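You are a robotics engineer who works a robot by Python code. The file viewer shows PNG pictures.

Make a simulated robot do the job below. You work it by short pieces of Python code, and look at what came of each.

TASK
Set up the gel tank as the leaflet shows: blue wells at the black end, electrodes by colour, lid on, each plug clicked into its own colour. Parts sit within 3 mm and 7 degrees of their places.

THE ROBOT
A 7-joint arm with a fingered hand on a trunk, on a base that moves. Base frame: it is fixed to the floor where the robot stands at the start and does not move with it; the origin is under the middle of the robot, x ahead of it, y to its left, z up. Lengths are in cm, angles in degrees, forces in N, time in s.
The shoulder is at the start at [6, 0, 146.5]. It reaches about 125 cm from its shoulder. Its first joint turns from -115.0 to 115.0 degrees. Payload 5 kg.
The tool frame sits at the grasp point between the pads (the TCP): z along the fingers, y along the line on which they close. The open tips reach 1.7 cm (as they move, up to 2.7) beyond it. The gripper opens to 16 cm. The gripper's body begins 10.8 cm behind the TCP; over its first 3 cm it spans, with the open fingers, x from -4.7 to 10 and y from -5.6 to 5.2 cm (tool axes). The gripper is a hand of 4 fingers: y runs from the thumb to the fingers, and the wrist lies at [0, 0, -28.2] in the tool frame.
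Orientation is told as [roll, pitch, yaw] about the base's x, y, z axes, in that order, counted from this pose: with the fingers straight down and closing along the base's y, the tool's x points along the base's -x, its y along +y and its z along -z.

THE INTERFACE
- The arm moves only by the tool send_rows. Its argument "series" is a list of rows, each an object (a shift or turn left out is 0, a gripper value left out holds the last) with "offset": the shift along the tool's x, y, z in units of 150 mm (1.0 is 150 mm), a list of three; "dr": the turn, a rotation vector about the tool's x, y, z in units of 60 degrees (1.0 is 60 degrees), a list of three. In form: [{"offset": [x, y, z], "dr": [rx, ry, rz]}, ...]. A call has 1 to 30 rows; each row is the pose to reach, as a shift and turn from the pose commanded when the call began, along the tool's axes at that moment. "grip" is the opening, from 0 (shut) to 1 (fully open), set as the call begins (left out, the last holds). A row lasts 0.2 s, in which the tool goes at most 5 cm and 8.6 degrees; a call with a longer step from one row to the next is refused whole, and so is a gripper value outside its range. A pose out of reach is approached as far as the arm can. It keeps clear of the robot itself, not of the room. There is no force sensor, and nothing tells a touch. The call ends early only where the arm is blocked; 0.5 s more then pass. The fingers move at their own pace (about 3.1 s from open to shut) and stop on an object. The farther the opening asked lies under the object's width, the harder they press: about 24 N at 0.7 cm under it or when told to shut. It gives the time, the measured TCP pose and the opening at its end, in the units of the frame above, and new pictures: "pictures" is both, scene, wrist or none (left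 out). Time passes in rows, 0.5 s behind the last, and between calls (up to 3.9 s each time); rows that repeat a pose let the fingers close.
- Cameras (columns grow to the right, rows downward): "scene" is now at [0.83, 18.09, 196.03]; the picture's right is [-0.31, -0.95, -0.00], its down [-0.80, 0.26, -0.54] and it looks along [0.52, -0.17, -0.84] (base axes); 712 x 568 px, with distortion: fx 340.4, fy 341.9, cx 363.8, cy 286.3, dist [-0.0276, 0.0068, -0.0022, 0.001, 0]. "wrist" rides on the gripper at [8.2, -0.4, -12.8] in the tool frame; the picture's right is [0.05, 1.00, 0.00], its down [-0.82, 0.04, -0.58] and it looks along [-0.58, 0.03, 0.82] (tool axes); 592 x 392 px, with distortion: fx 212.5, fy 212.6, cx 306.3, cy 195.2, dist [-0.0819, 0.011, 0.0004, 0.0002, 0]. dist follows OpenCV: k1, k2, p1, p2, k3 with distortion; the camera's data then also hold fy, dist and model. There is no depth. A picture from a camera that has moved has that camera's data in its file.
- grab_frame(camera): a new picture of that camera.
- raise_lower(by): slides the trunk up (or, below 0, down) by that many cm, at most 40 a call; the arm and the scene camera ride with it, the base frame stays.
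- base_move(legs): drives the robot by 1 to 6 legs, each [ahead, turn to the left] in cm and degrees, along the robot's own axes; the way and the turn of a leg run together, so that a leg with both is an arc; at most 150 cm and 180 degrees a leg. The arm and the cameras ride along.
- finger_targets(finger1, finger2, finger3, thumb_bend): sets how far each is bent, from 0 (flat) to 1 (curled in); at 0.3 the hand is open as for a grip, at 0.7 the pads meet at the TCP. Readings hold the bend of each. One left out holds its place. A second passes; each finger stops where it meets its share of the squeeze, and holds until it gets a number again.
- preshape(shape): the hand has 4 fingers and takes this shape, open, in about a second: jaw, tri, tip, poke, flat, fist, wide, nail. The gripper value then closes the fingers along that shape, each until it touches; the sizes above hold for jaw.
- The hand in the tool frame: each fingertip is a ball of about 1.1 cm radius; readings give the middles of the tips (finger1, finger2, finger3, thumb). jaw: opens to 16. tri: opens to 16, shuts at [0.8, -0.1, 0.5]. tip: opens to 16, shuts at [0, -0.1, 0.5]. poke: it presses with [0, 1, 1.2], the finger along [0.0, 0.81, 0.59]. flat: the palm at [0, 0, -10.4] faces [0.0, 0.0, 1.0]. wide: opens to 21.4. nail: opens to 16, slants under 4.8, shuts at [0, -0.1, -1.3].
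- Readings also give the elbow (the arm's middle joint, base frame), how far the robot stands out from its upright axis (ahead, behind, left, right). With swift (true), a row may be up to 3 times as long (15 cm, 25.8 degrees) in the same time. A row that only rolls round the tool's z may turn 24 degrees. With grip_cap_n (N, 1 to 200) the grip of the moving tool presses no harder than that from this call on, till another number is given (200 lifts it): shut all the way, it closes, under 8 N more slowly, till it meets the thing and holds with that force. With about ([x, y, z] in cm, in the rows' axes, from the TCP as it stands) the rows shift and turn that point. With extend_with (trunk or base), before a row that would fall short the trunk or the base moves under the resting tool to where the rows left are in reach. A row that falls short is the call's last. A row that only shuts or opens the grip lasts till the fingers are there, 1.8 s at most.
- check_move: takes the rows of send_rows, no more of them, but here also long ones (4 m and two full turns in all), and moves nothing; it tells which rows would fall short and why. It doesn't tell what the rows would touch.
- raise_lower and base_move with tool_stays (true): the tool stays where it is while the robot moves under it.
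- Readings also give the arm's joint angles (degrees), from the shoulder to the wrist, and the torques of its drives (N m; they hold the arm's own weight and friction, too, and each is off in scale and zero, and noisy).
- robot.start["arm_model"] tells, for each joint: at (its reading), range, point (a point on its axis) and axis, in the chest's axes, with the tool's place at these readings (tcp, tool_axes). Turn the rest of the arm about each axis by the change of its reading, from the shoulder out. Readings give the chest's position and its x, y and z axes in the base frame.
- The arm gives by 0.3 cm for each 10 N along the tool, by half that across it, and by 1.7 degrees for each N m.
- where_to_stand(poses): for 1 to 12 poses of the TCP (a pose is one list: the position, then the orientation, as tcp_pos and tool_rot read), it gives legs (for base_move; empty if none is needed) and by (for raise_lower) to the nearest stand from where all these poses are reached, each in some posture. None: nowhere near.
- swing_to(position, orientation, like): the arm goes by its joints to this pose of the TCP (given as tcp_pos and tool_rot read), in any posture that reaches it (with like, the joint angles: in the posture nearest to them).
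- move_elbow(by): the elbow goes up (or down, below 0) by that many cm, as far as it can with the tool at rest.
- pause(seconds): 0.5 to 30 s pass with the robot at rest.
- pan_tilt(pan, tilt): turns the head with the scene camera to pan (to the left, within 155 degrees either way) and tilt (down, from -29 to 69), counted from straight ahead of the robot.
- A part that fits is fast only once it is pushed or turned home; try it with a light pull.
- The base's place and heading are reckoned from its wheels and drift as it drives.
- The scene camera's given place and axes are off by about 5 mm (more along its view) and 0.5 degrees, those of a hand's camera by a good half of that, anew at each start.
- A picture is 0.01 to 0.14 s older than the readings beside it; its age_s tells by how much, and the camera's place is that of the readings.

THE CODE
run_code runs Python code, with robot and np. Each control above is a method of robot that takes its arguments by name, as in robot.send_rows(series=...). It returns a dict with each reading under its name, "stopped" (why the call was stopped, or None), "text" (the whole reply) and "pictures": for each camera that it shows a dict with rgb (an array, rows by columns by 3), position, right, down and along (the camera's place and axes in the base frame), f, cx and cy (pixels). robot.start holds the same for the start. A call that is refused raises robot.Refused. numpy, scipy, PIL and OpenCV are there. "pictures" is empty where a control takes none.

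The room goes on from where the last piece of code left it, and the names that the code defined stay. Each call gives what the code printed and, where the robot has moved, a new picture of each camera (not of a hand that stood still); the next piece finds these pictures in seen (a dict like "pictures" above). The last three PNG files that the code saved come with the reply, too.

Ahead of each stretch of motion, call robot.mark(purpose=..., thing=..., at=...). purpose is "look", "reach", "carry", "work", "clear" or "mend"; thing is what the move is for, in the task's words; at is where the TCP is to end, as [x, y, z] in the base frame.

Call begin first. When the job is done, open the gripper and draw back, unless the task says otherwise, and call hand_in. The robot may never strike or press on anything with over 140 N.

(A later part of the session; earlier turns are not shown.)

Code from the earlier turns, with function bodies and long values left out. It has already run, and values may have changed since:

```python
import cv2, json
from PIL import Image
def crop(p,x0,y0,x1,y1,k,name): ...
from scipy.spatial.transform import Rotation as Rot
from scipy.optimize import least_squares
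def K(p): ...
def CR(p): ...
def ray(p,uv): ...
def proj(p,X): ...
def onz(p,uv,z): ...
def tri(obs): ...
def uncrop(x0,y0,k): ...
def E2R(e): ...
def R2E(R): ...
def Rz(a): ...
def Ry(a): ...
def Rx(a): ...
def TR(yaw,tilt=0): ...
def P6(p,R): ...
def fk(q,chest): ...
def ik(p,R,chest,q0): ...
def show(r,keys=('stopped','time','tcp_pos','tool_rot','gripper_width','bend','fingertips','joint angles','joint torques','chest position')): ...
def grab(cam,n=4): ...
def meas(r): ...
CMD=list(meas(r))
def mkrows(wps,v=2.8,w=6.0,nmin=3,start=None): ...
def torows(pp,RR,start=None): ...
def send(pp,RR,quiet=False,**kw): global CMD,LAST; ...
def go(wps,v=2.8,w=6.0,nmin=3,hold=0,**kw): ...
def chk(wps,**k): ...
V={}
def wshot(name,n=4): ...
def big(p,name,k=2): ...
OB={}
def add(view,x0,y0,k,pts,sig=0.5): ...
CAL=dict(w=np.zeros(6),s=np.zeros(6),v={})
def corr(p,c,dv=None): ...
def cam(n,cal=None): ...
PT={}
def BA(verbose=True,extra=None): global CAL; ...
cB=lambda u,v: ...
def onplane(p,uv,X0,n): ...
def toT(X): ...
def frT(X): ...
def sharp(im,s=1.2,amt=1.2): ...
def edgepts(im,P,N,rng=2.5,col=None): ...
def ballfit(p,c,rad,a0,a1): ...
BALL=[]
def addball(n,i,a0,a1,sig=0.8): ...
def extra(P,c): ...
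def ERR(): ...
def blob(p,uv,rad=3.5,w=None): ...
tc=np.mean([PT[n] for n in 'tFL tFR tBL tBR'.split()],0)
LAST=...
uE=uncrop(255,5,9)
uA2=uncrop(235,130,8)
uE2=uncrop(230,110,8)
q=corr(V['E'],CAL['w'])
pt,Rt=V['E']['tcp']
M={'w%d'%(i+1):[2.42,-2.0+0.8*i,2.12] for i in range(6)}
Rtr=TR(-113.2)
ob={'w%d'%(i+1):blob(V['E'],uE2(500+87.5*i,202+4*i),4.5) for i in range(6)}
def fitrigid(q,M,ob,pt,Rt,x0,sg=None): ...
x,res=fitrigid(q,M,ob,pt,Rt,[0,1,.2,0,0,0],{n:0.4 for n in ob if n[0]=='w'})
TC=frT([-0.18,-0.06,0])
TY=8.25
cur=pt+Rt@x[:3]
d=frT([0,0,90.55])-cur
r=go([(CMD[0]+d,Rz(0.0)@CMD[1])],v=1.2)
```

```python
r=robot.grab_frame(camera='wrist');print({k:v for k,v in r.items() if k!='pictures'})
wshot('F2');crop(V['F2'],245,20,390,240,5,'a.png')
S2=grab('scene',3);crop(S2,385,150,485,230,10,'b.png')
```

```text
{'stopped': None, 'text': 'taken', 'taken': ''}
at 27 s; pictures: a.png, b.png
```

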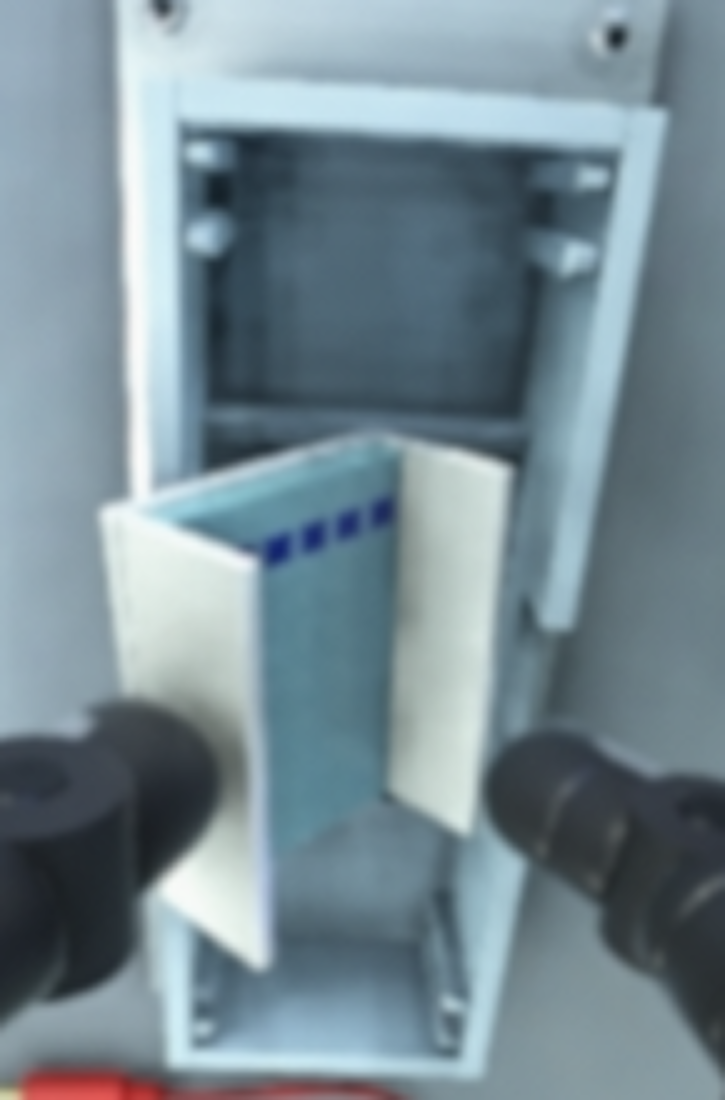

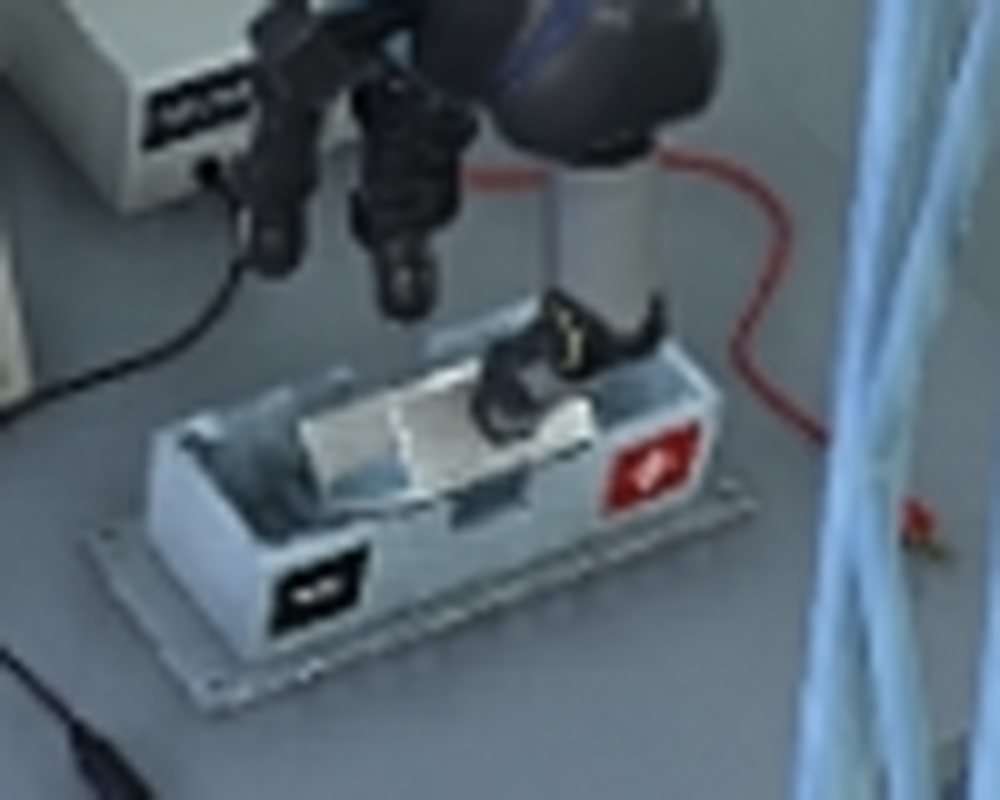

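```python
uF=uncrop(245,20,5)
add('F',245,20,5,dict(sFL=(163,8),sBL=(615,35),rBL=(668,110),rFL=(143,75),rFR=(168,1068),rBR=(484,1078),rib3=(578,258),rib4=(594,177),rib1=(451,1008),rib2=(444,1042)),0.5)
BA(False,extra);print(CAL['v']['F'])
MT={'w%d'%(i+1):np.array([2.55,-2.0+0.8*i,2.1]) for i in range(6)}
MT.update(fot=[3.6,-2.9,0],fob=[3.6,-2.9,3.0],fotR=[-3.6,-2.9,0],bit=[3.6,2.6,0],bitR=[-3.6,2.6,0])
ob={k:uF(*v) for k,v in dict(w3=(278,551),w4=(314,537),w5=(347,524),w6=(380,512),fot=(250,560),fob=(101,512),fotR=(258,968),bit=(513,465),bitR=(470,837)).items()}
Rk=TR(TY-90)
xx,res=fitrigid(cam('F'),MT,ob,frT([0,0,87]),Rk,[0,1,0,40,0,0],{n:0.5 for n in ob if n[0]=='w'});print(xx,res)
def trayP(xx,P): return frT([0,0,87])+(Rot.from_rotvec(np.radians(xx[3:])).apply(np.array(P,float))+xx[:3])@Rk.T
for n,P in dict(fot=[3.6,-2.9,0],fob=[3.6,-2.9,3],bot=[3.6,2.9,0],bob=[3.6,2.9,3],fotR=[-3.6,-2.9,0],fobR=[-3.6,-2.9,3],botR=[-3.6,2.9,0],bobR=[-3.6,2.9,3]).items(): print(n,toT(trayP(xx,P)))
pt,Rt=meas(LAST)
for t in LAST['fingertips']: print(toT(pt+Rt@np.array(t)))
def overlay(p,segs,x0,y0,x1,y1,k,name,col=(255,0,255)):
    c=cv2.resize(p['rgb'][y0:y1,x0:x1],None,fx=k,fy=k,interpolation=cv2.INTER_CUBIC)
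    for sgm in segs:
        sgm=np.array(sgm,float);P=np.concatenate([np.linspace(sgm[i],sgm[i+1],8) for i in range(len(sgm)-1)])
        uv=(proj(p,P)-[x0,y0]+.5)*k-.5
        cv2.polylines(c,[np.round(uv*16).astype(np.int32)],False,col,1,cv2.LINE_AA,4)
    Image.fromarray(c).save(name)
def rect(a,b,z,cu=0,cv=0): return [[cu-a,cv-b,z],[cu+a,cv-b,z],[cu+a,cv+b,z],[cu-a,cv+b,z],[cu-a,cv-b,z]]
def traysegs(xx):
    pr=[[-2.9,0],[-2.9,3],[2.9,3],[2.9,0],[2.6,0],[2.6,2.1],[-2.6,2.1],[-2.6,0],[-2.9,0]]
    S=[trayP(xx,[[x,y,z] for y,z in pr]) for x in(3.6,-3.6)]
    return S+[trayP(xx,[[3.6,y,z],[-3.6,y,z]]) for y,z in [(-2.9,0),(-2.9,3),(2.6,0),(2.9,0)]]
tanks=[frT(rect(3.5,8.95,87.1)),frT(rect(3.0,8.45,87.1))]
overlay(cam('F'),traysegs(xx)+tanks,245,20,390,240,5,'a.png')
V['S2']=S2;overlay(cam('S2'),traysegs(xx)+tanks,385,150,485,230,10,'b.png')
```

```text
w [ 0.18  0.12  0.07  0.07 -0.28 -0.36] [0.06 0.06 0.1  0.11 0.1  0.1 ] s [-0.29  0.18 -0.58 -0.41 -0.17 -0.3 ] [0.36 0.36 0.24 0.18 0.17 0.13]
[-0.14  0.06  0.01  0.03  0.02  0.01]
[ 0.13  0.48 -1.26 44.89  1.79 -4.44] [-0.09 -0.88 -0.12 -0.46  0.31 -0.16  0.06  0.02 -0.89  0.83  1.34 -0.56  1.01  1.25 -1.32  1.1  -0.37  0.3 ]
fot [-1.77  3.48 90.51]
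fob [-3.89  3.48 88.38]
bot [ 2.32  3.95 86.43]
bob [ 0.2   3.95 84.3 ]
fotR [-1.36 -3.7  90.1 ]
fobR [-3.47 -3.7  87.97]
botR [ 2.74 -3.23 86.01]
bobR [ 0.62 -3.23 83.89]
[ 6.44  3.06 90.44]
[ 2.91  0.04 90.1 ]
[ 6.35 -2.89 90.26]
[-3.14  0.1  90.5 ]
at 27 s; pictures: a.png, b.png
```

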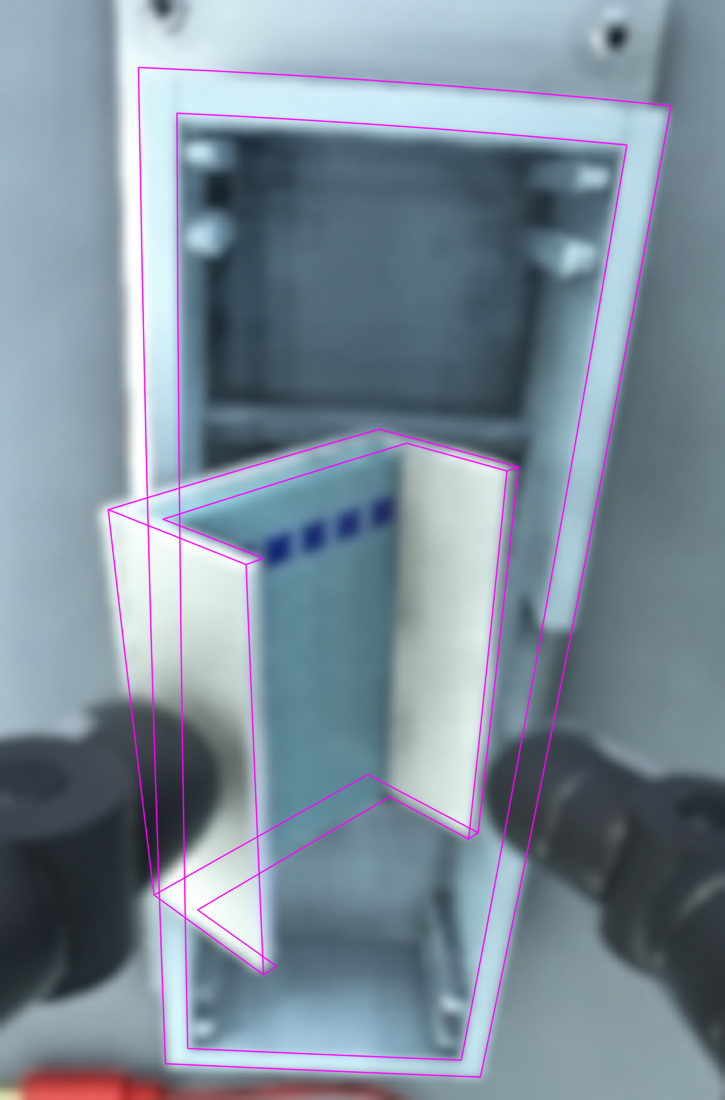

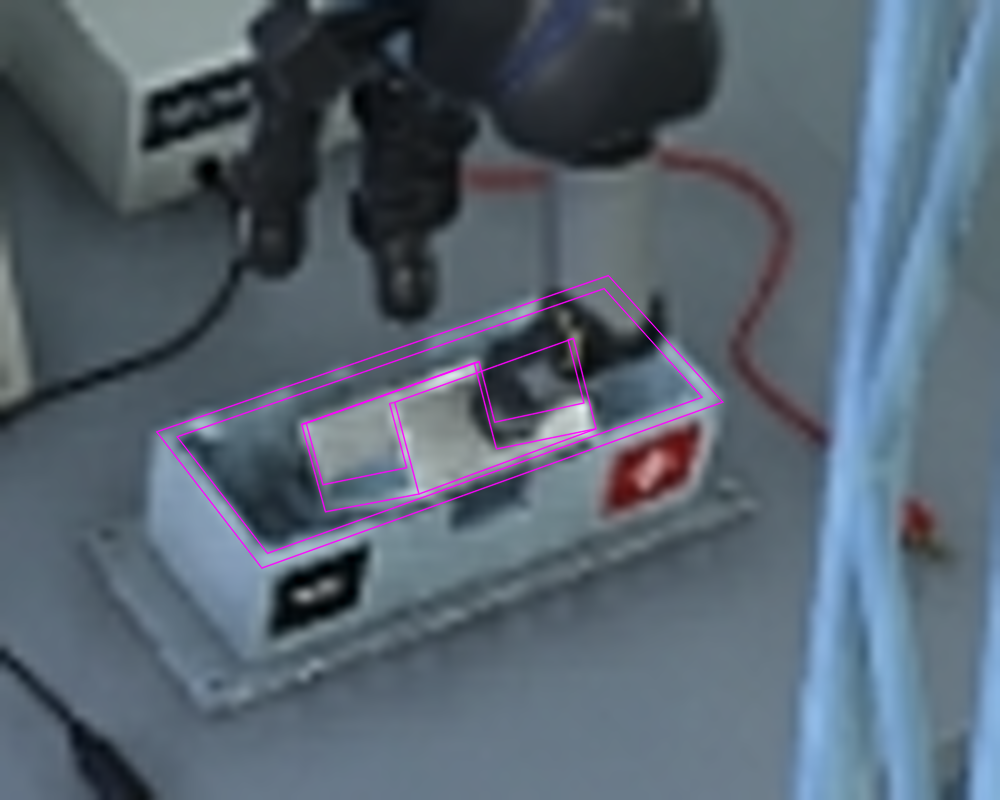

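```python
pre=frT([0.2,0,93.0]);gr=frT([-2.2,0,89.4])
for th in (30,35,40):
    print(th);chk([(CMD[0]+[0,0,1.6],CMD[1]),(pre,Rk@Rx(th)),(gr,Rk@Rx(th))])
    q,e_=ik(gr,Rk@Rx(th),np.array(LAST['chest position']),np.array(LAST['joint angles']));print(q,e_,fk(q,np.array(LAST['chest position']))[2][3:])
```

```text
30
10 every row is in reach
fingertips at the last pose, as now bent (base frame): [[81.0, -25.2, 85.2], [78.2, -28.7, 86.7], [81.7, -31.2, 85.2], [73.3, -29.4, 90.0]]
[ 16.88  63.6   -1.99  58.87 -11.13  84.9  -22.75] 0.0022203134237973507 [[ 50.48 -13.73 134.86]
 [ 64.49 -18.36 130.6 ]
 [ 89.52 -26.93 113.8 ]
 [ 86.05 -27.43 107.74]]
35
11 every row is in reach
fingertips at the last pose, as now bent (base frame): [[80.6, -25.3, 84.7], [77.9, -28.7, 86.5], [81.3, -31.2, 84.7], [73.4, -29.4, 90.2]]
[ 16.13  67.22  -2.59  52.99 -12.22  91.8  -22.94] 0.002904612659485841 [[ 51.66 -13.48 131.88]
 [ 65.87 -18.03 128.21]
 [ 91.57 -26.63 112.48]
 [ 87.6  -27.21 106.74]]
40
12 every row is in reach
fingertips at the last pose, as now bent (base frame): [[80.2, -25.3, 84.2], [77.7, -28.7, 86.3], [80.9, -31.3, 84.2], [73.5, -29.3, 90.4]]
[ 15.5   71.22  -3.21  46.49 -13.37  98.91 -23.48] 0.0038583636690726563 [[ 52.71 -13.28 128.52]
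 [ 67.11 -17.72 125.51]
 [ 93.5  -26.35 110.98]
 [ 89.04 -27.   105.62]]
at 27 s; pictures: scene, wrist
```

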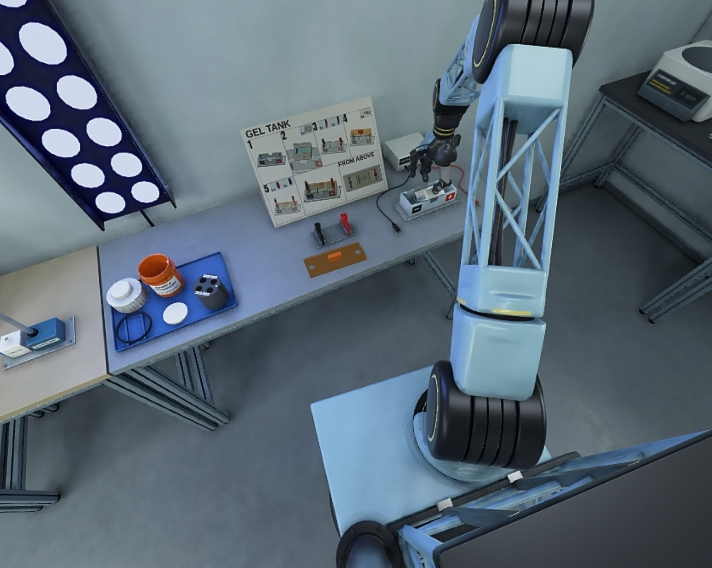

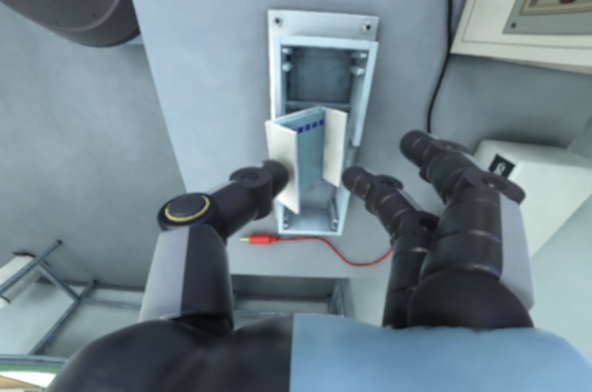

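```python
robot.mark(purpose='mend',thing='gel tray',at=[float(v) for v in gr])
r=go([(CMD[0]+[-0.1,0,1.7],CMD[1]),(pre,Rk@Rx(33))],grip=4.2/16,grip_cap_n=200,v=1.2,w=5)
wshot('G');crop(V['G'],215,20,400,260,5,'a.png')
```

```text
{'stopped': None, 'time': 29.6, 'tcp_pos': [77.84, -28.67, 92.86], 'tool_rot': [-32.9, 0.0, -81.8], 'gripper_width': 4.17, 'bend': [0.03, 0.6, 0.02, 0.6], 'fingertips': [[3.04, 12.16, -1.25], [0.0, 3.04, 0.61], [-3.01, 12.41, -1.53], [0.03, -3.43, 0.43]], 'joint angles': [15.7, 66.4, -3.0, 49.2, -11.0, 94.2, -23.7], 'joint torques': [0.01, -68.89, -3.88, -17.67, -0.77, 1.22, -0.54], 'chest position': [-0.11, -0.08, 116.52]}
err [-0.12 -0.06 -0.14] [ 0.01 -0.1  -0.05] rows 11
at 30 s; pictures: scene, wrist, a.png
```

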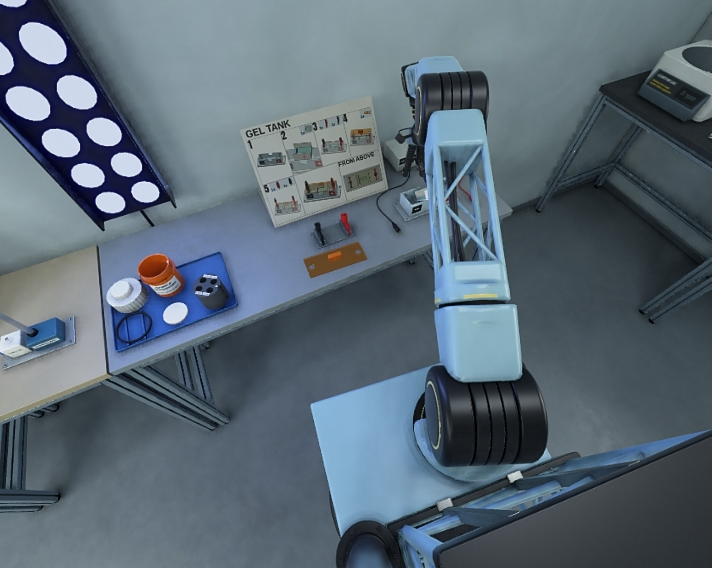

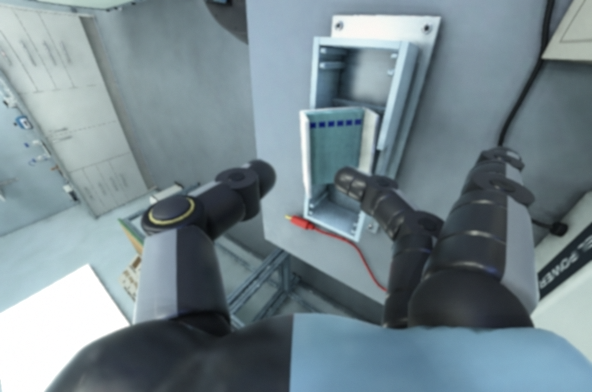

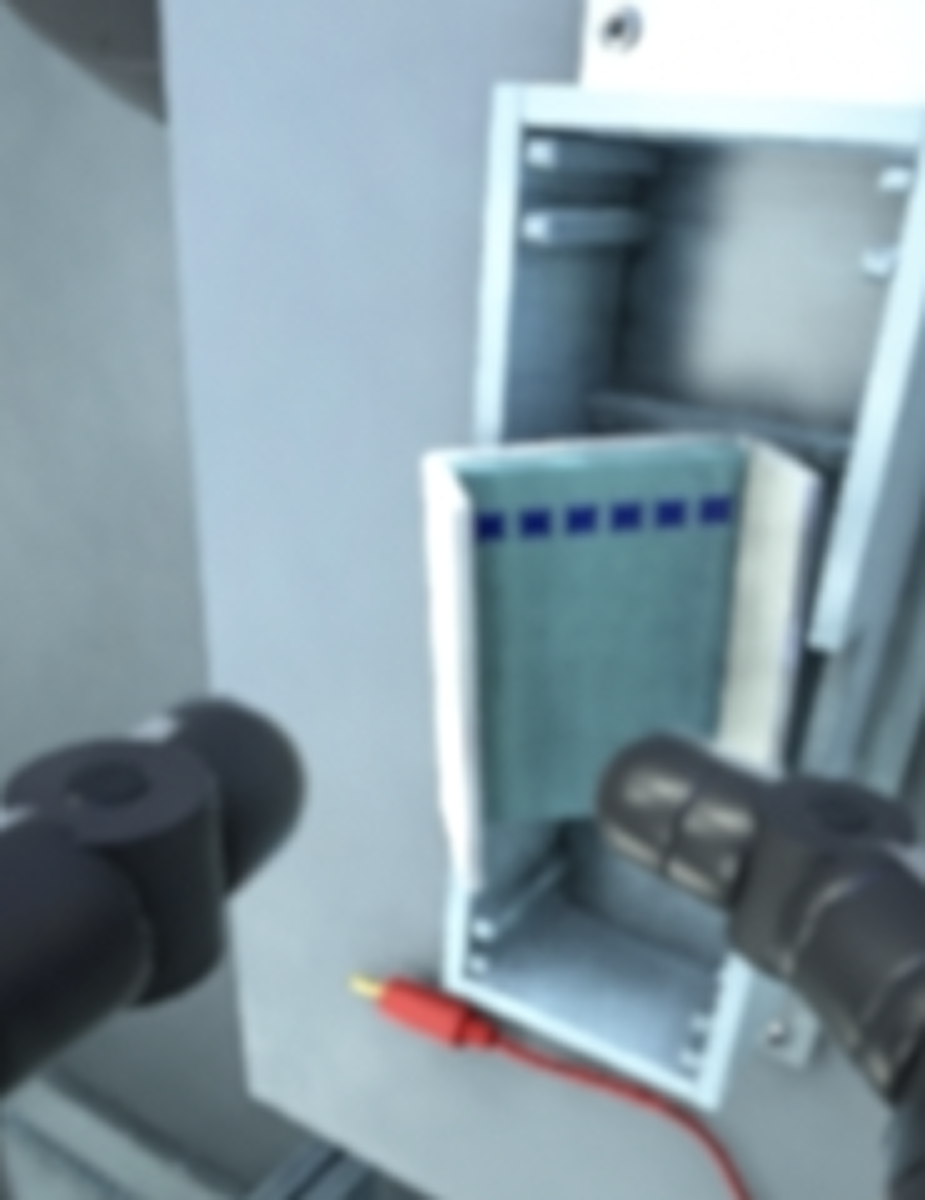

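```python
crop(V['G'],295,5,450,125,7,'a.png')
crop(V['G'],275,100,395,245,8,'b.png')
```

```text
at 30 s; pictures: a.png, b.png
```

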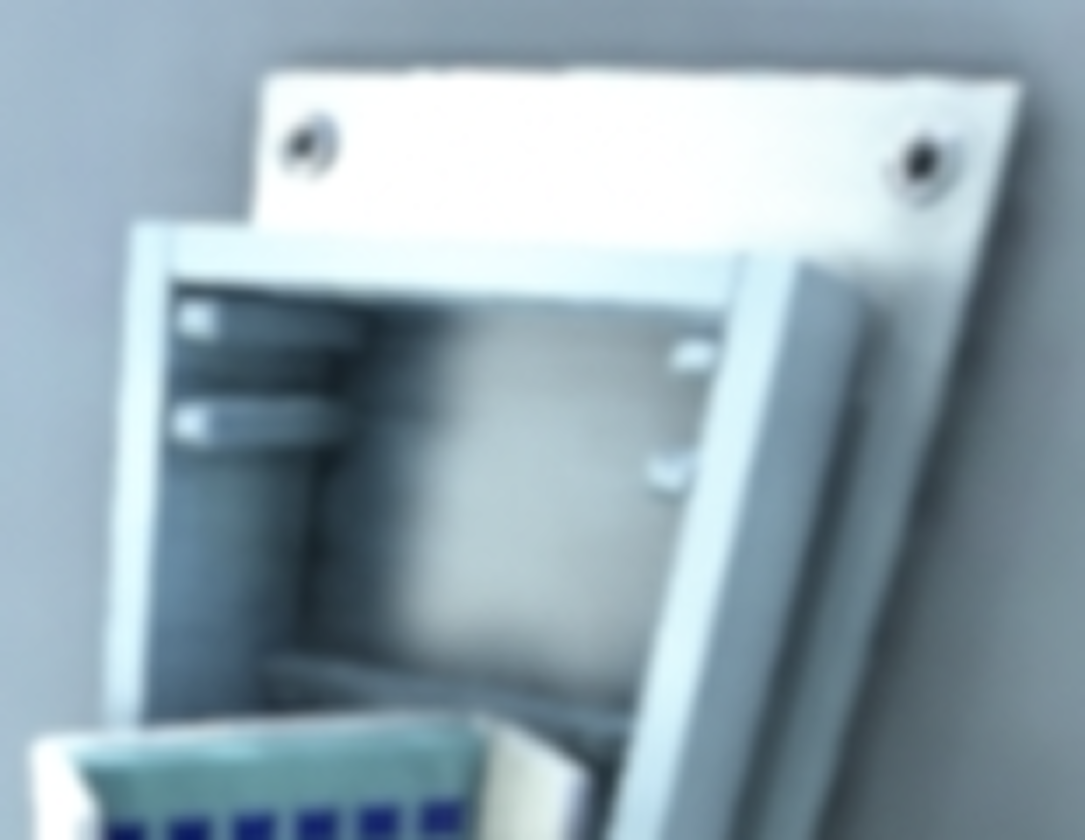

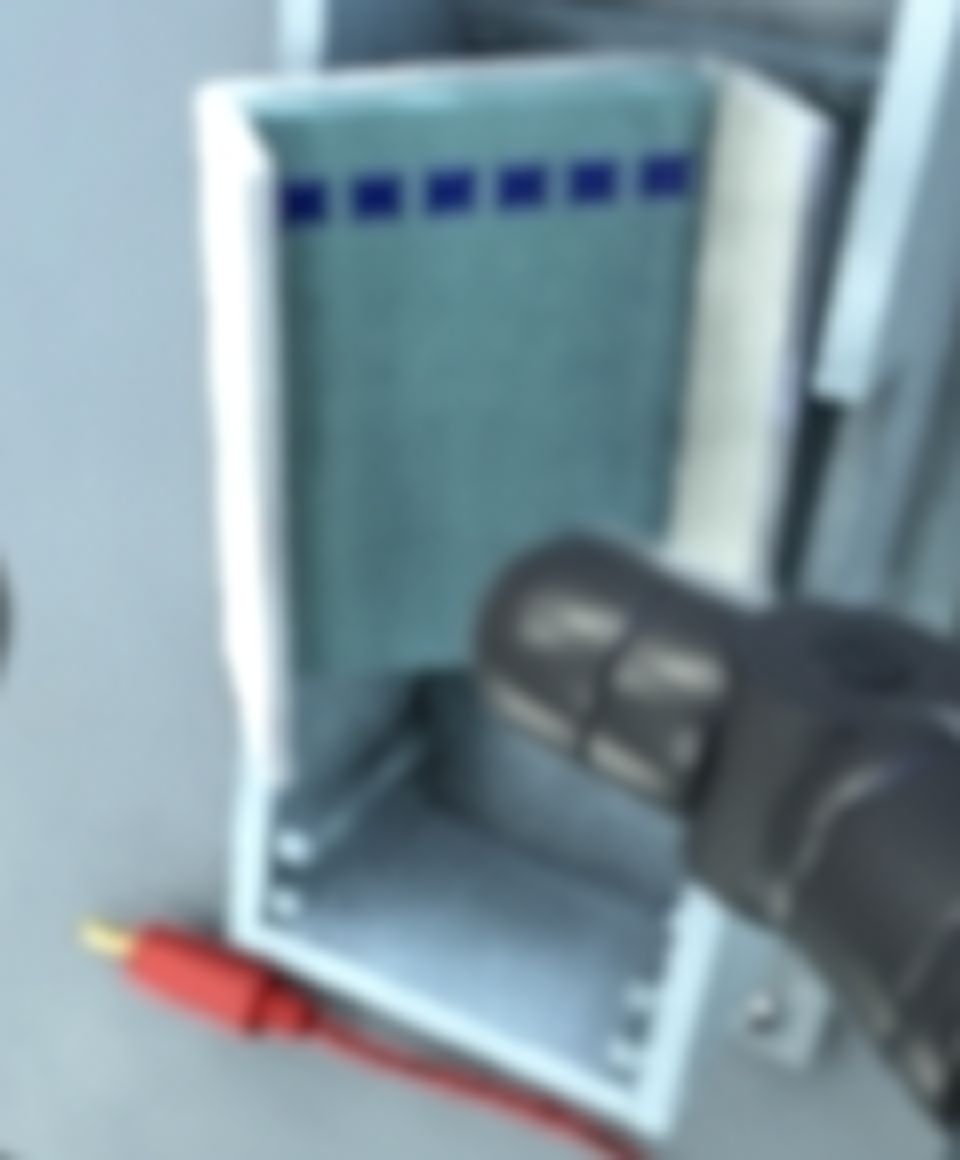

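```python
add('G',295,5,7,dict(sFL=(302,145),sBL=(921,162),pFL=(266,71),pBL=(1024,82),rFL=(132,222),rBL=(802,257),rib4=(692,354),rib3=(670,470),rib5=(190,424),rib6=(196,319)),0.4)
add('E',255,5,9,dict(rib5=(232,555),rib6=(228,410)),0.5)
add('G',275,100,8,dict(rFR=(227,938),rBR=(668,1141),rtip=(81,931),rib1=(638,997),rib2=(624,1054)),0.5)
BALL=BALL[:2];addball('G',1,120,280);addball('G',3,-90,30)
BA(False,extra);print(CAL['v'])
for n in 'rFL rFR rBL rBR sFL sBL pFL pBL rib1 rib2 rib3 rib4 rib5 rib6 rtip btip labR labB'.split(): print(n,toT(PT[n]),{v:tuple(np.round(proj(cam(v),PT[n])[0]-OB[n][v][0],1).tolist()) for v in OB[n]})
for n,X,uv,sg in BALL: print(proj(corr(V[n],CAL['w']),X)[0]-uv)
uG=uncrop(275,100,8)
ob={'w%d'%(i+1):blob(V['G'],uG(305+72*i,203-5.2*i),3.8,lambda im:-im[...,1]) for i in range(1,6)}
MT.update(fit=[3.6,-2.6,0],fitR=[-3.6,-2.6,0],bot=[3.6,2.9,0],bob=[3.6,2.9,3],fobR=[-3.6,-2.9,3])
ob.update({k:uG(*v) for k,v in dict(fob=(196,88),fit=(272,160),fitR=(290,785),bot=(833,122),bob=(715,57),fobR=(226,660)).items()})
xx,res=fitrigid(cam('G'),MT,ob,frT([0,0,87]),Rk,xx,{n:0.4 for n in ob if n[0]=='w'});print(xx,res)
for n,P in dict(fot=[3.6,-2.9,0],fob=[3.6,-2.9,3],bot=[3.6,2.9,0],bob=[3.6,2.9,3],fotR=[-3.6,-2.9,0],fobR=[-3.6,-2.9,3],botR=[-3.6,2.9,0],bobR=[-3.6,2.9,3]).items(): print(n,toT(trayP(xx,P)))
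overlay(cam('G'),traysegs(xx)+tanks,275,5,450,245,5,'a.png')
```

```text
G 1 [345.52 179.53] [348.93 180.74] r 0.9019880703891792
G 3 [257.81 177.15] [259.56 177.36] r 1.2462266051119038
w [ 0.25  0.16 -0.05  0.05 -0.33 -0.3 ] [0.05 0.04 0.07 0.1  0.09 0.09] s [-0.39  0.15 -0.64 -0.38 -0.15 -0.22] [0.37 0.36 0.23 0.17 0.17 0.12]
{'0': array([-0.01,  0.  , -0.01, -0.01,  0.04,  0.01]), 'A': array([-0.01, -0.07,  0.  , -0.07,  0.01, -0.01]), 'B': array([ 0.13, -0.06,  0.02, -0.07, -0.07, -0.05]), 'C': array([ 0.  ,  0.04,  0.03, -0.04,  0.01,  0.11]), 'D': array([-0.05, -0.02, -0.01,  0.01, -0.02, -0.05]), 'E': array([ 0.03,  0.  , -0.03,  0.01, -0.01,  0.  ]), 'F': array([-0.21,  0.05,  0.  ,  0.02,  0.02,  0.03]), 'G': array([ 0.03,  0.04,  0.  ,  0.03, -0.03, -0.03]), 'S0': array([-0.  ,  0.  ,  0.  , -0.  , -0.  , -0.01]), 'S1': array([ 0.  ,  0.  , -0.  ,  0.  ,  0.01,  0.02])}
rFL [-3.44  8.89 87.33] {'A': (0.2, 1.2), 'S1': (-0.3, 0.7), 'S0': (-0.6, 0.3), 'E': (0.3, 0.0), 'F': (-0.3, -0.0), 'G': (-0.1, 0.1)}
rFR [-3.47 -8.99 87.28] {'A': (0.0, 0.1), 'S1': (0.2, -0.3), 'S0': (0.1, -0.0), 'E': (-0.0, 0.0), 'F': (-0.2, -0.0), 'G': (0.2, -0.1)}
rBL [ 3.5   8.92 87.17] {'A': (0.1, -0.4), 'S1': (0.1, -0.4), 'S0': (-0.0, -0.6), 'E': (-0.1, 0.3), 'F': (0.1, 0.0), 'G': (0.1, -0.3)}
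rBR [ 3.58 -9.03 87.2 ] {'A': (-0.2, 0.1), 'S1': (0.2, 0.2), 'S0': (0.1, 0.0), 'E': (0.3, -0.3), 'F': (-0.1, 0.3), 'G': (-0.3, -0.0)}
sFL [-3.74 10.08 82.82] {'A': (0.1, 0.3), 'E': (-0.1, 0.6), 'F': (-0.4, -0.3), 'G': (0.2, -0.2)}
sBL [ 3.63 10.13 82.78] {'A': (-0.6, -0.3), 'S1': (0.4, -0.1), 'E': (0.1, -0.1), 'F': (0.2, 0.0), 'G': (-0.1, -0.0)}
pFL [-4.52 10.9  82.51] {'A': (-0.8, -0.1), 'B': (-0.4, -0.4), 'S1': (0.1, 0.2), 'C': (0.4, 0.6), 'E': (0.0, -0.3), 'G': (0.1, 0.1)}
pBL [ 4.42 10.92 82.59] {'A': (-0.1, -0.4), 'B': (0.2, 0.7), 'S1': (-0.4, -0.4), 'E': (-0.1, 0.1), 'G': (0.1, -0.1)}
rib1 [ 2.66 -7.13 86.91] {'E': (-0.3, 0.1), 'A': (0.0, 0.1), 'F': (0.4, -0.4), 'G': (-0.0, 0.2)}
rib2 [ 2.63 -8.26 86.83] {'E': (0.0, -0.1), 'A': (-0.1, 0.0), 'F': (0.0, -0.1), 'G': (-0.2, 0.2)}
rib3 [ 2.67  7.03 86.88] {'E': (-0.1, -0.4), 'A': (-0.2, 0.1), 'F': (0.1, -0.0), 'G': (-0.0, 0.3)}
rib4 [ 2.66  8.06 86.93] {'E': (0.1, 0.2), 'A': (0.9, 0.2), 'F': (-0.5, -0.0), 'G': (0.1, 0.0)}
rib5 [-2.74  6.96 86.95] {'G': (-0.0, 0.1), 'E': (0.0, -0.1)}
rib6 [-2.76  8.02 86.95] {'G': (0.0, -0.0), 'E': (-0.0, 0.1)}
rtip [ -9.74 -15.09  82.92] {'A': (-0.4, 0.1), 'S1': (-0.1, -0.6), '0': (-0.3, -0.1), 'E': (0.0, -0.0), 'G': (0.1, -0.4)}
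btip [-9.03 15.28 82.76] {'A': (-0.2, -0.2), 'B': (0.3, -0.1), 'S1': (-0.2, 0.3), 'C': (0.2, 0.3)}
labR [-3.45 -6.69 85.09] {'A': (-0.0, -0.0), 'S1': (-0.1, -0.2), 'S0': (0.0, -0.1), '0': (0.2, -0.4)}
labB [-3.55  6.55 85.22] {'A': (-0.1, 0.0), 'S1': (-0.1, 0.1), 'S0': (-0.0, -0.1), '0': (0.3, 0.0)}
[-0.67  0.3 ]
[ 1.62 -0.68]
[2.26 0.67]
[ 1.26 -0.22]
[ 0.15  0.58 -1.36 41.45  0.87 -4.84] [-0.16 -0.31 -0.15  0.04 -0.28 -0.02  0.05 -0.23 -0.63  0.28  0.9  -0.13  0.23 -0.    0.09  0.69  0.36  0.29  0.75 -0.19  0.6  -0.05]
fot [-1.84  3.5  90.43]
fob [-3.83  3.45 88.18]
bot [ 2.48  3.97 86.6 ]
bob [ 0.5   3.93 84.35]
fotR [-1.33 -3.68 90.12]
fobR [-3.31 -3.72 87.87]
botR [ 3.   -3.2  86.29]
bobR [ 1.02 -3.25 84.04]
at 30 s; pictures: a.png
```

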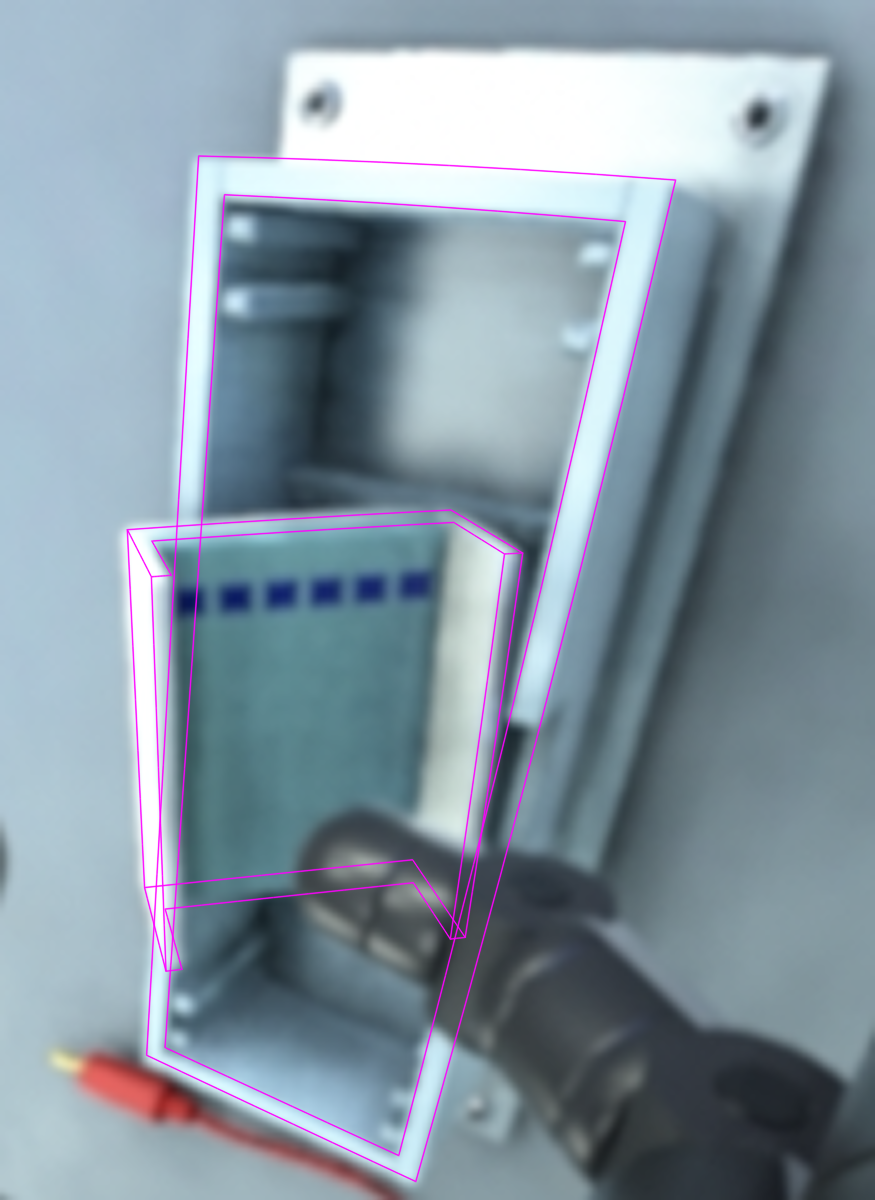

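```python
def intool(n,uv,xp):
    p=V[n];q=corr(p,CAL['w']);pt,Rt=p['tcp'];return Rt.T@(onplane(q,uv,pt+Rt@[xp,0,0],Rt[:,0])-pt)
u5=uncrop(215,20,5)
print('f2 dip cap',intool('G',u5(840,812),1.25),'under edge',intool('G',u5(745,930),0),'outer',intool('G',u5(915,835),1.25))
print('f2 pip cap',intool('G',(428,221),1.25))
print('thumb cap',intool('G',u5(108,780),1.4),'thumb mcp',intool('G',(172,208),1.6))
Rtray=Rk@Rot.from_rotvec(np.radians(xx[3:])).as_matrix()
Rg=Rtray@Rx(-7.5);pc=trayP(xx,[0,-2.75,0.75]);g=pc-Rg@[0,0,0.5]
print(toT(g),R2E(Rg))
for nm,P in dict(f2=[0,2.3,.6],dip=[0,4.9,-1.3],sp1=[3,12.4,-1.4],sp3=[-3,12.4,-1.4],th=[0,-2.5,.43]).items(): print(nm,toT(g+Rg@np.array(P)),Rtray.T@(g+Rg@np.array(P)-trayP(xx,[0,0,0])))
```

```text
f2 dip cap [ 1.25  4.73 -1.49] under edge [-0.    3.58 -2.37] outer [ 1.25  5.54 -1.94]
f2 pip cap [ 1.25  6.05 -5.04]
thumb cap [ 1.4  -4.28 -1.81] thumb mcp [ 1.6  -6.35 -5.31]
[-1.69 -0.09 90.03] [-33.89   2.47 -77.62]
f2 [-0.13  0.1  88.25] [-0.   -0.46  0.55]
dip [ 3.08  0.33 88.37] [-0.    1.87 -1.67]
sp1 [ 9.12  3.95 84.41] [ 3.    9.3  -2.75]
sp3 [ 9.55 -2.03 84.15] [-3.    9.3  -2.75]
th [-4.   -0.3  91.06] [-0.   -5.24  1.01]
at 30 s; pictures: none, as the robot has not moved
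```

```python
e=np.array([-0.12,-0.08,-0.15])
r=go([(g-e-Rg@[0,0,2.0],Rg),(g-e,Rg)],grip=2.4/16,v=1.0)
wshot('H0',2);crop(V['H0'],235,60,400,250,5,'b.png')
pt,Rt=meas(LAST);print(Rt.T@(pc-pt))
```

```text
{'stopped': None, 'time': 31.1, 'tcp_pos': [76.07, -29.01, 90.06], 'tool_rot': [-33.9, 2.4, -77.6], 'gripper_width': 2.47, 'bend': [0.03, 0.65, 0.02, 0.64], 'fingertips': [[3.05, 12.3, -1.34], [0.01, 2.11, 0.63], [-3.02, 12.51, -1.47], [-0.05, -2.36, 0.28]], 'joint angles': [16.2, 66.4, -2.4, 53.3, -12.3, 91.1, -27.7], 'joint torques': [-1.85, -69.51, -2.98, -17.43, -0.72, 1.38, -0.49], 'chest position': [-0.1, -0.08, 116.52]}
err [-0.15 -0.12 -0.12] [-0.07 -0.01  0.02] rows 5
[0.04 0.05 0.51]
at 31 s; pictures: scene, wrist, b.png
```

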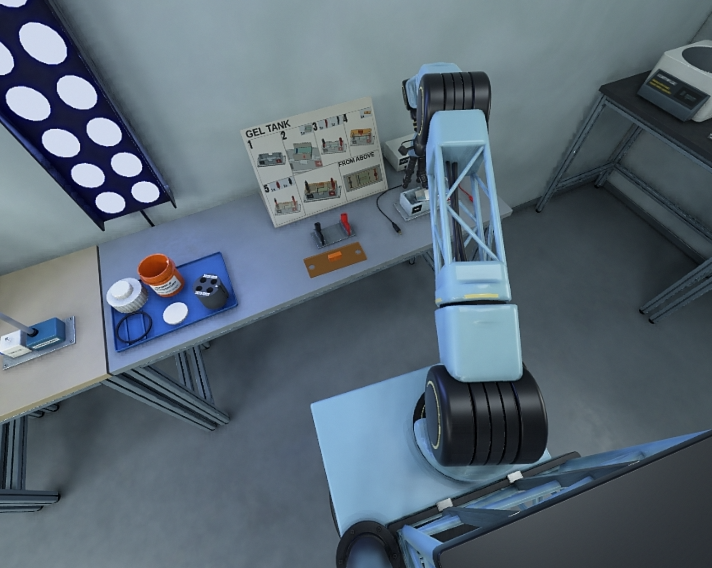

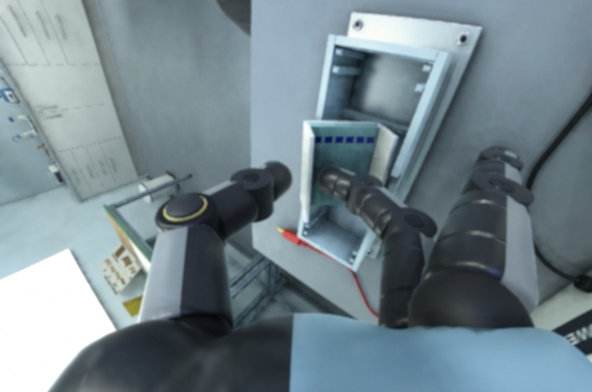

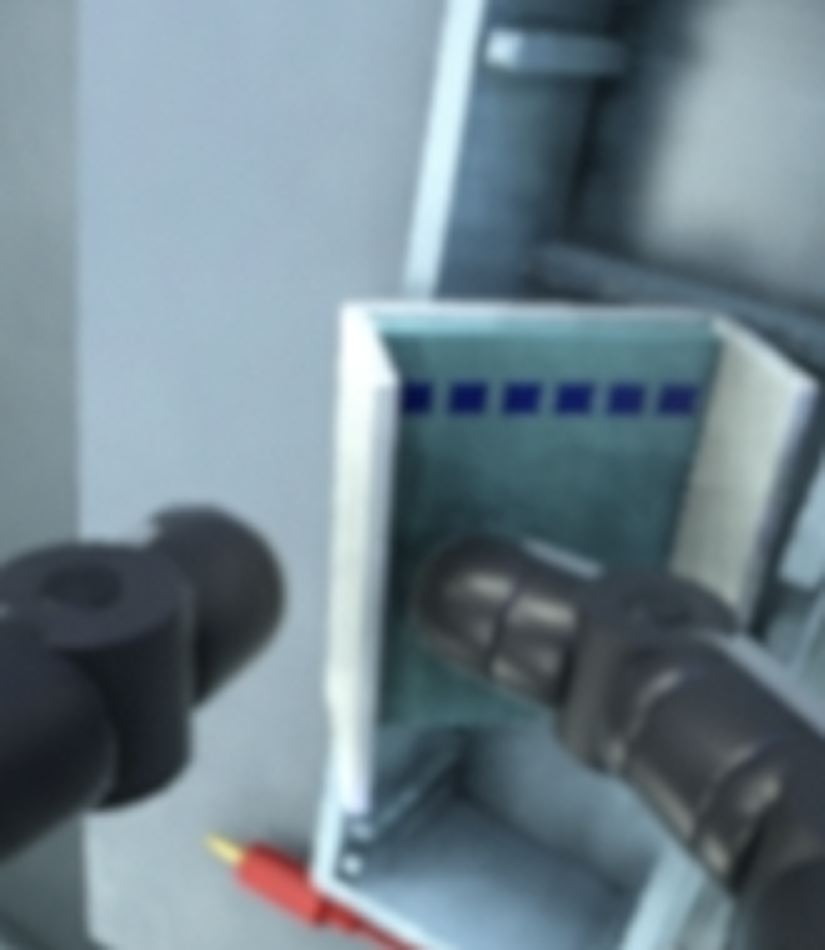

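```python
def hold(n,**kw): return send(np.array([CMD[0]]*n),np.array([CMD[1]]*n),**kw)
r=hold(1,grip=0.0)
wshot('H',3);crop(V['H'],235,60,420,250,5,'b.png')
```

```text
{'stopped': None, 'time': 33.3, 'tcp_pos': [76.08, -29.0, 90.04], 'tool_rot': [-33.9, 2.4, -77.6], 'gripper_width': 0.14, 'bend': [0.12, 0.71, 0.12, 0.71], 'fingertips': [[2.91, 11.15, -0.53], [-0.06, 1.1, 0.49], [-3.02, 11.41, -0.47], [-0.01, -1.03, 0.3]], 'joint angles': [16.2, 66.4, -2.4, 53.3, -12.3, 91.1, -27.7], 'joint torques': [-1.67, -70.27, -4.27, -16.78, -0.61, 1.53, -0.29], 'chest position': [-0.09, -0.08, 116.52]}
err [-0.14 -0.11 -0.14] [-0.07 -0.01  0.02] rows 1
at 33 s; pictures: scene, wrist, b.png
```

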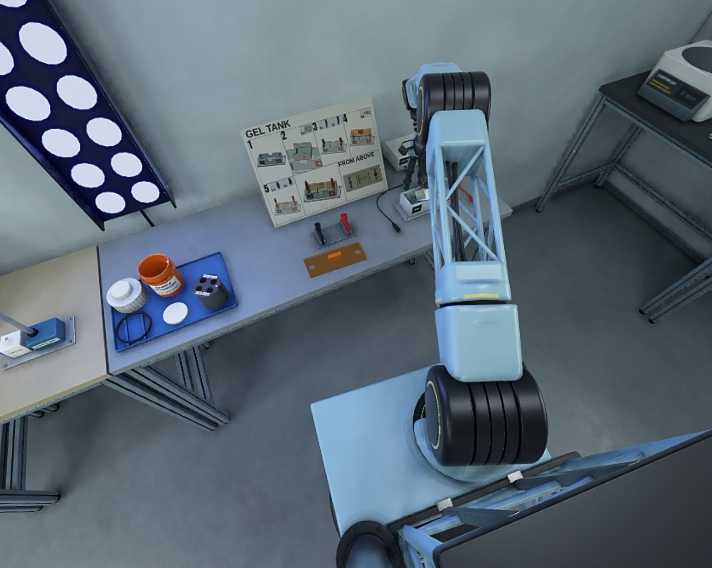

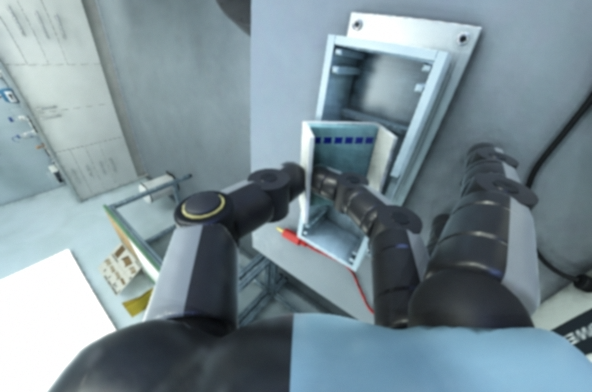

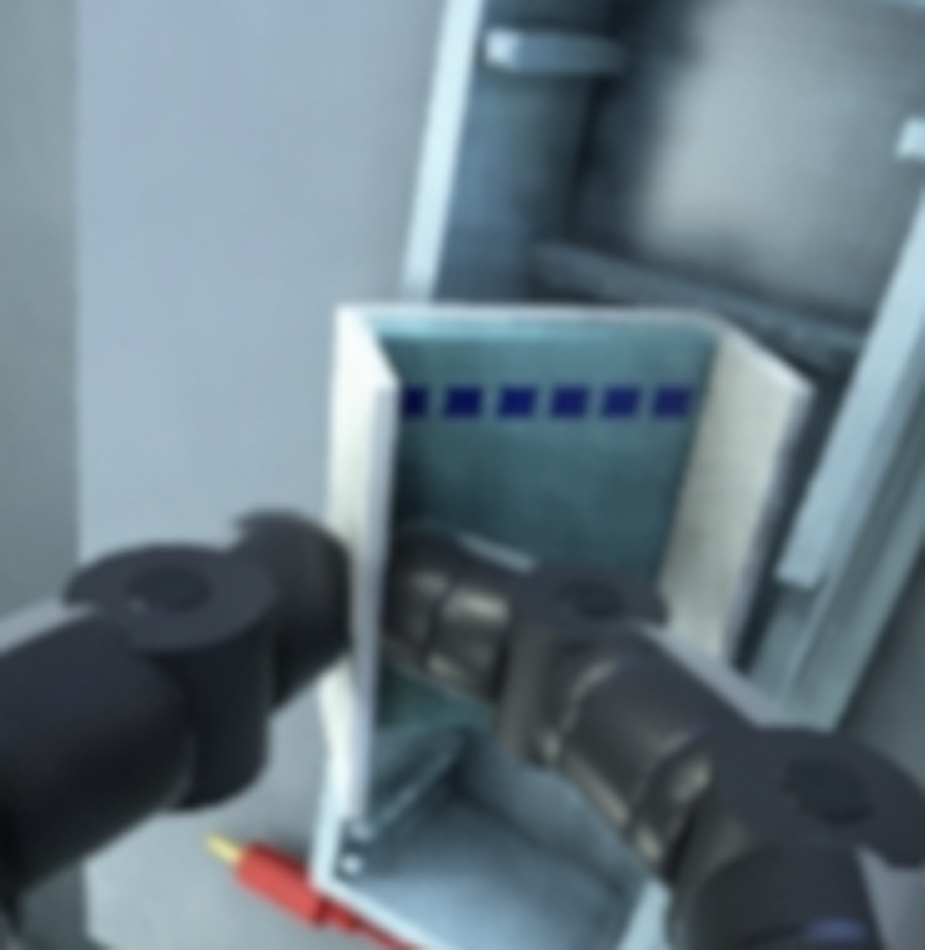

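```python
def trayfit(n,x0,pts,wells=range(1,6),rad=4.2):
    p=V[n];q=corr(p,CAL['w']);pt,Rt=p['tcp']
    ob=dict(pts)
    for i in wells:
        k='w%d'%(i+1);pr=proj(q,pt+Rt@(Rot.from_rotvec(np.radians(x0[3:])).apply(MT[k])+x0[:3]))[0];ob[k]=blob(p,pr,rad,lambda im:im[...,2]-1.3*im[...,1])
    x,res=fitrigid(q,MT,ob,pt,Rt,x0,{k:0.4 for k in ob if k[0]=='w'});print(x,'res',res);return x
pt,Rt=V['H']['tcp']
x0=np.r_[Rt.T@(trayP(xx,[0,0,0])-pt),np.degrees(Rot.from_matrix(Rt.T@Rtray).as_rotvec())];print(x0)
uH=uncrop(235,60,5)
xh=trayfit('H',x0,{k:uH(*v) for k,v in dict(fob=(336,305),fit=(399,380),fitR=(366,820),bot=(811,388),bob=(716,314)).items()})
def hand_for(xh,Pt,Rtr):
    Rh=Rtr@Rot.from_rotvec(np.radians(xh[3:])).as_matrix().T;return np.array(Pt)-Rh@xh[:3],Rh
def tray_at(xh,u,z,roll,v=0,yaw=0):
    Rtr=Rz(yaw)@Rk@Rx(roll);return hand_for(xh,frT([u,v,z])-Rtr@[0,-2.75,0.75],Rtr)
e=np.array([-0.13,-0.09,-0.15])
w=[tray_at(xh,-2.7,91.3,38,yaw=3),tray_at(xh,-2.8,91.7,15),tray_at(xh,-2.75,90.6,0)]
for p_,R_ in w: print(toT(p_),R2E(R_))
r=go([(p_-e,R_) for p_,R_ in w],v=0.7,w=4)
wshot('I');crop(V['I'],235,10,420,250,5,'b.png')
```

```text
[ 0.03  2.86  0.11  7.49  0.07 -0.03]
[0.02 3.06 0.02 8.95 0.41 0.04] res [ 0.97  0.59  0.06  0.47 -0.25  0.19  0.36 -0.31  0.04  0.23 -0.21 -0.26 -0.2  -0.16 -0.12 -0.18 -0.06  0.01  0.08  0.11]
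[-2.73 -0.02 91.7 ] [-29.05  -0.32 -78.49]
[-2.99 -0.02 92.05] [ -6.05  -0.39 -81.64]
[-3.02 -0.02 90.89] [  8.95  -0.41 -81.75]
{'stopped': None, 'time': 36.9, 'tcp_pos': [74.98, -29.02, 90.95], 'tool_rot': [8.8, -0.3, -81.8], 'gripper_width': 0.14, 'bend': [0.27, 0.71, 0.27, 0.71], 'fingertips': [[2.98, 9.52, 0.45], [-0.06, 1.1, 0.49], [-3.02, 9.49, 0.45], [-0.01, -1.03, 0.3]], 'joint angles': [29.6, 42.9, 7.2, 95.4, -0.6, 34.3, -32.5], 'joint torques': [-2.47, -57.03, 0.0, -14.57, 0.28, 0.23, -0.41], 'chest position': [-0.1, -0.1, 116.52]}
err [ 0.08 -0.02 -0.09] [ 0.09  0.17 -0.06] rows 16
at 37 s; pictures: scene, wrist, b.png
```

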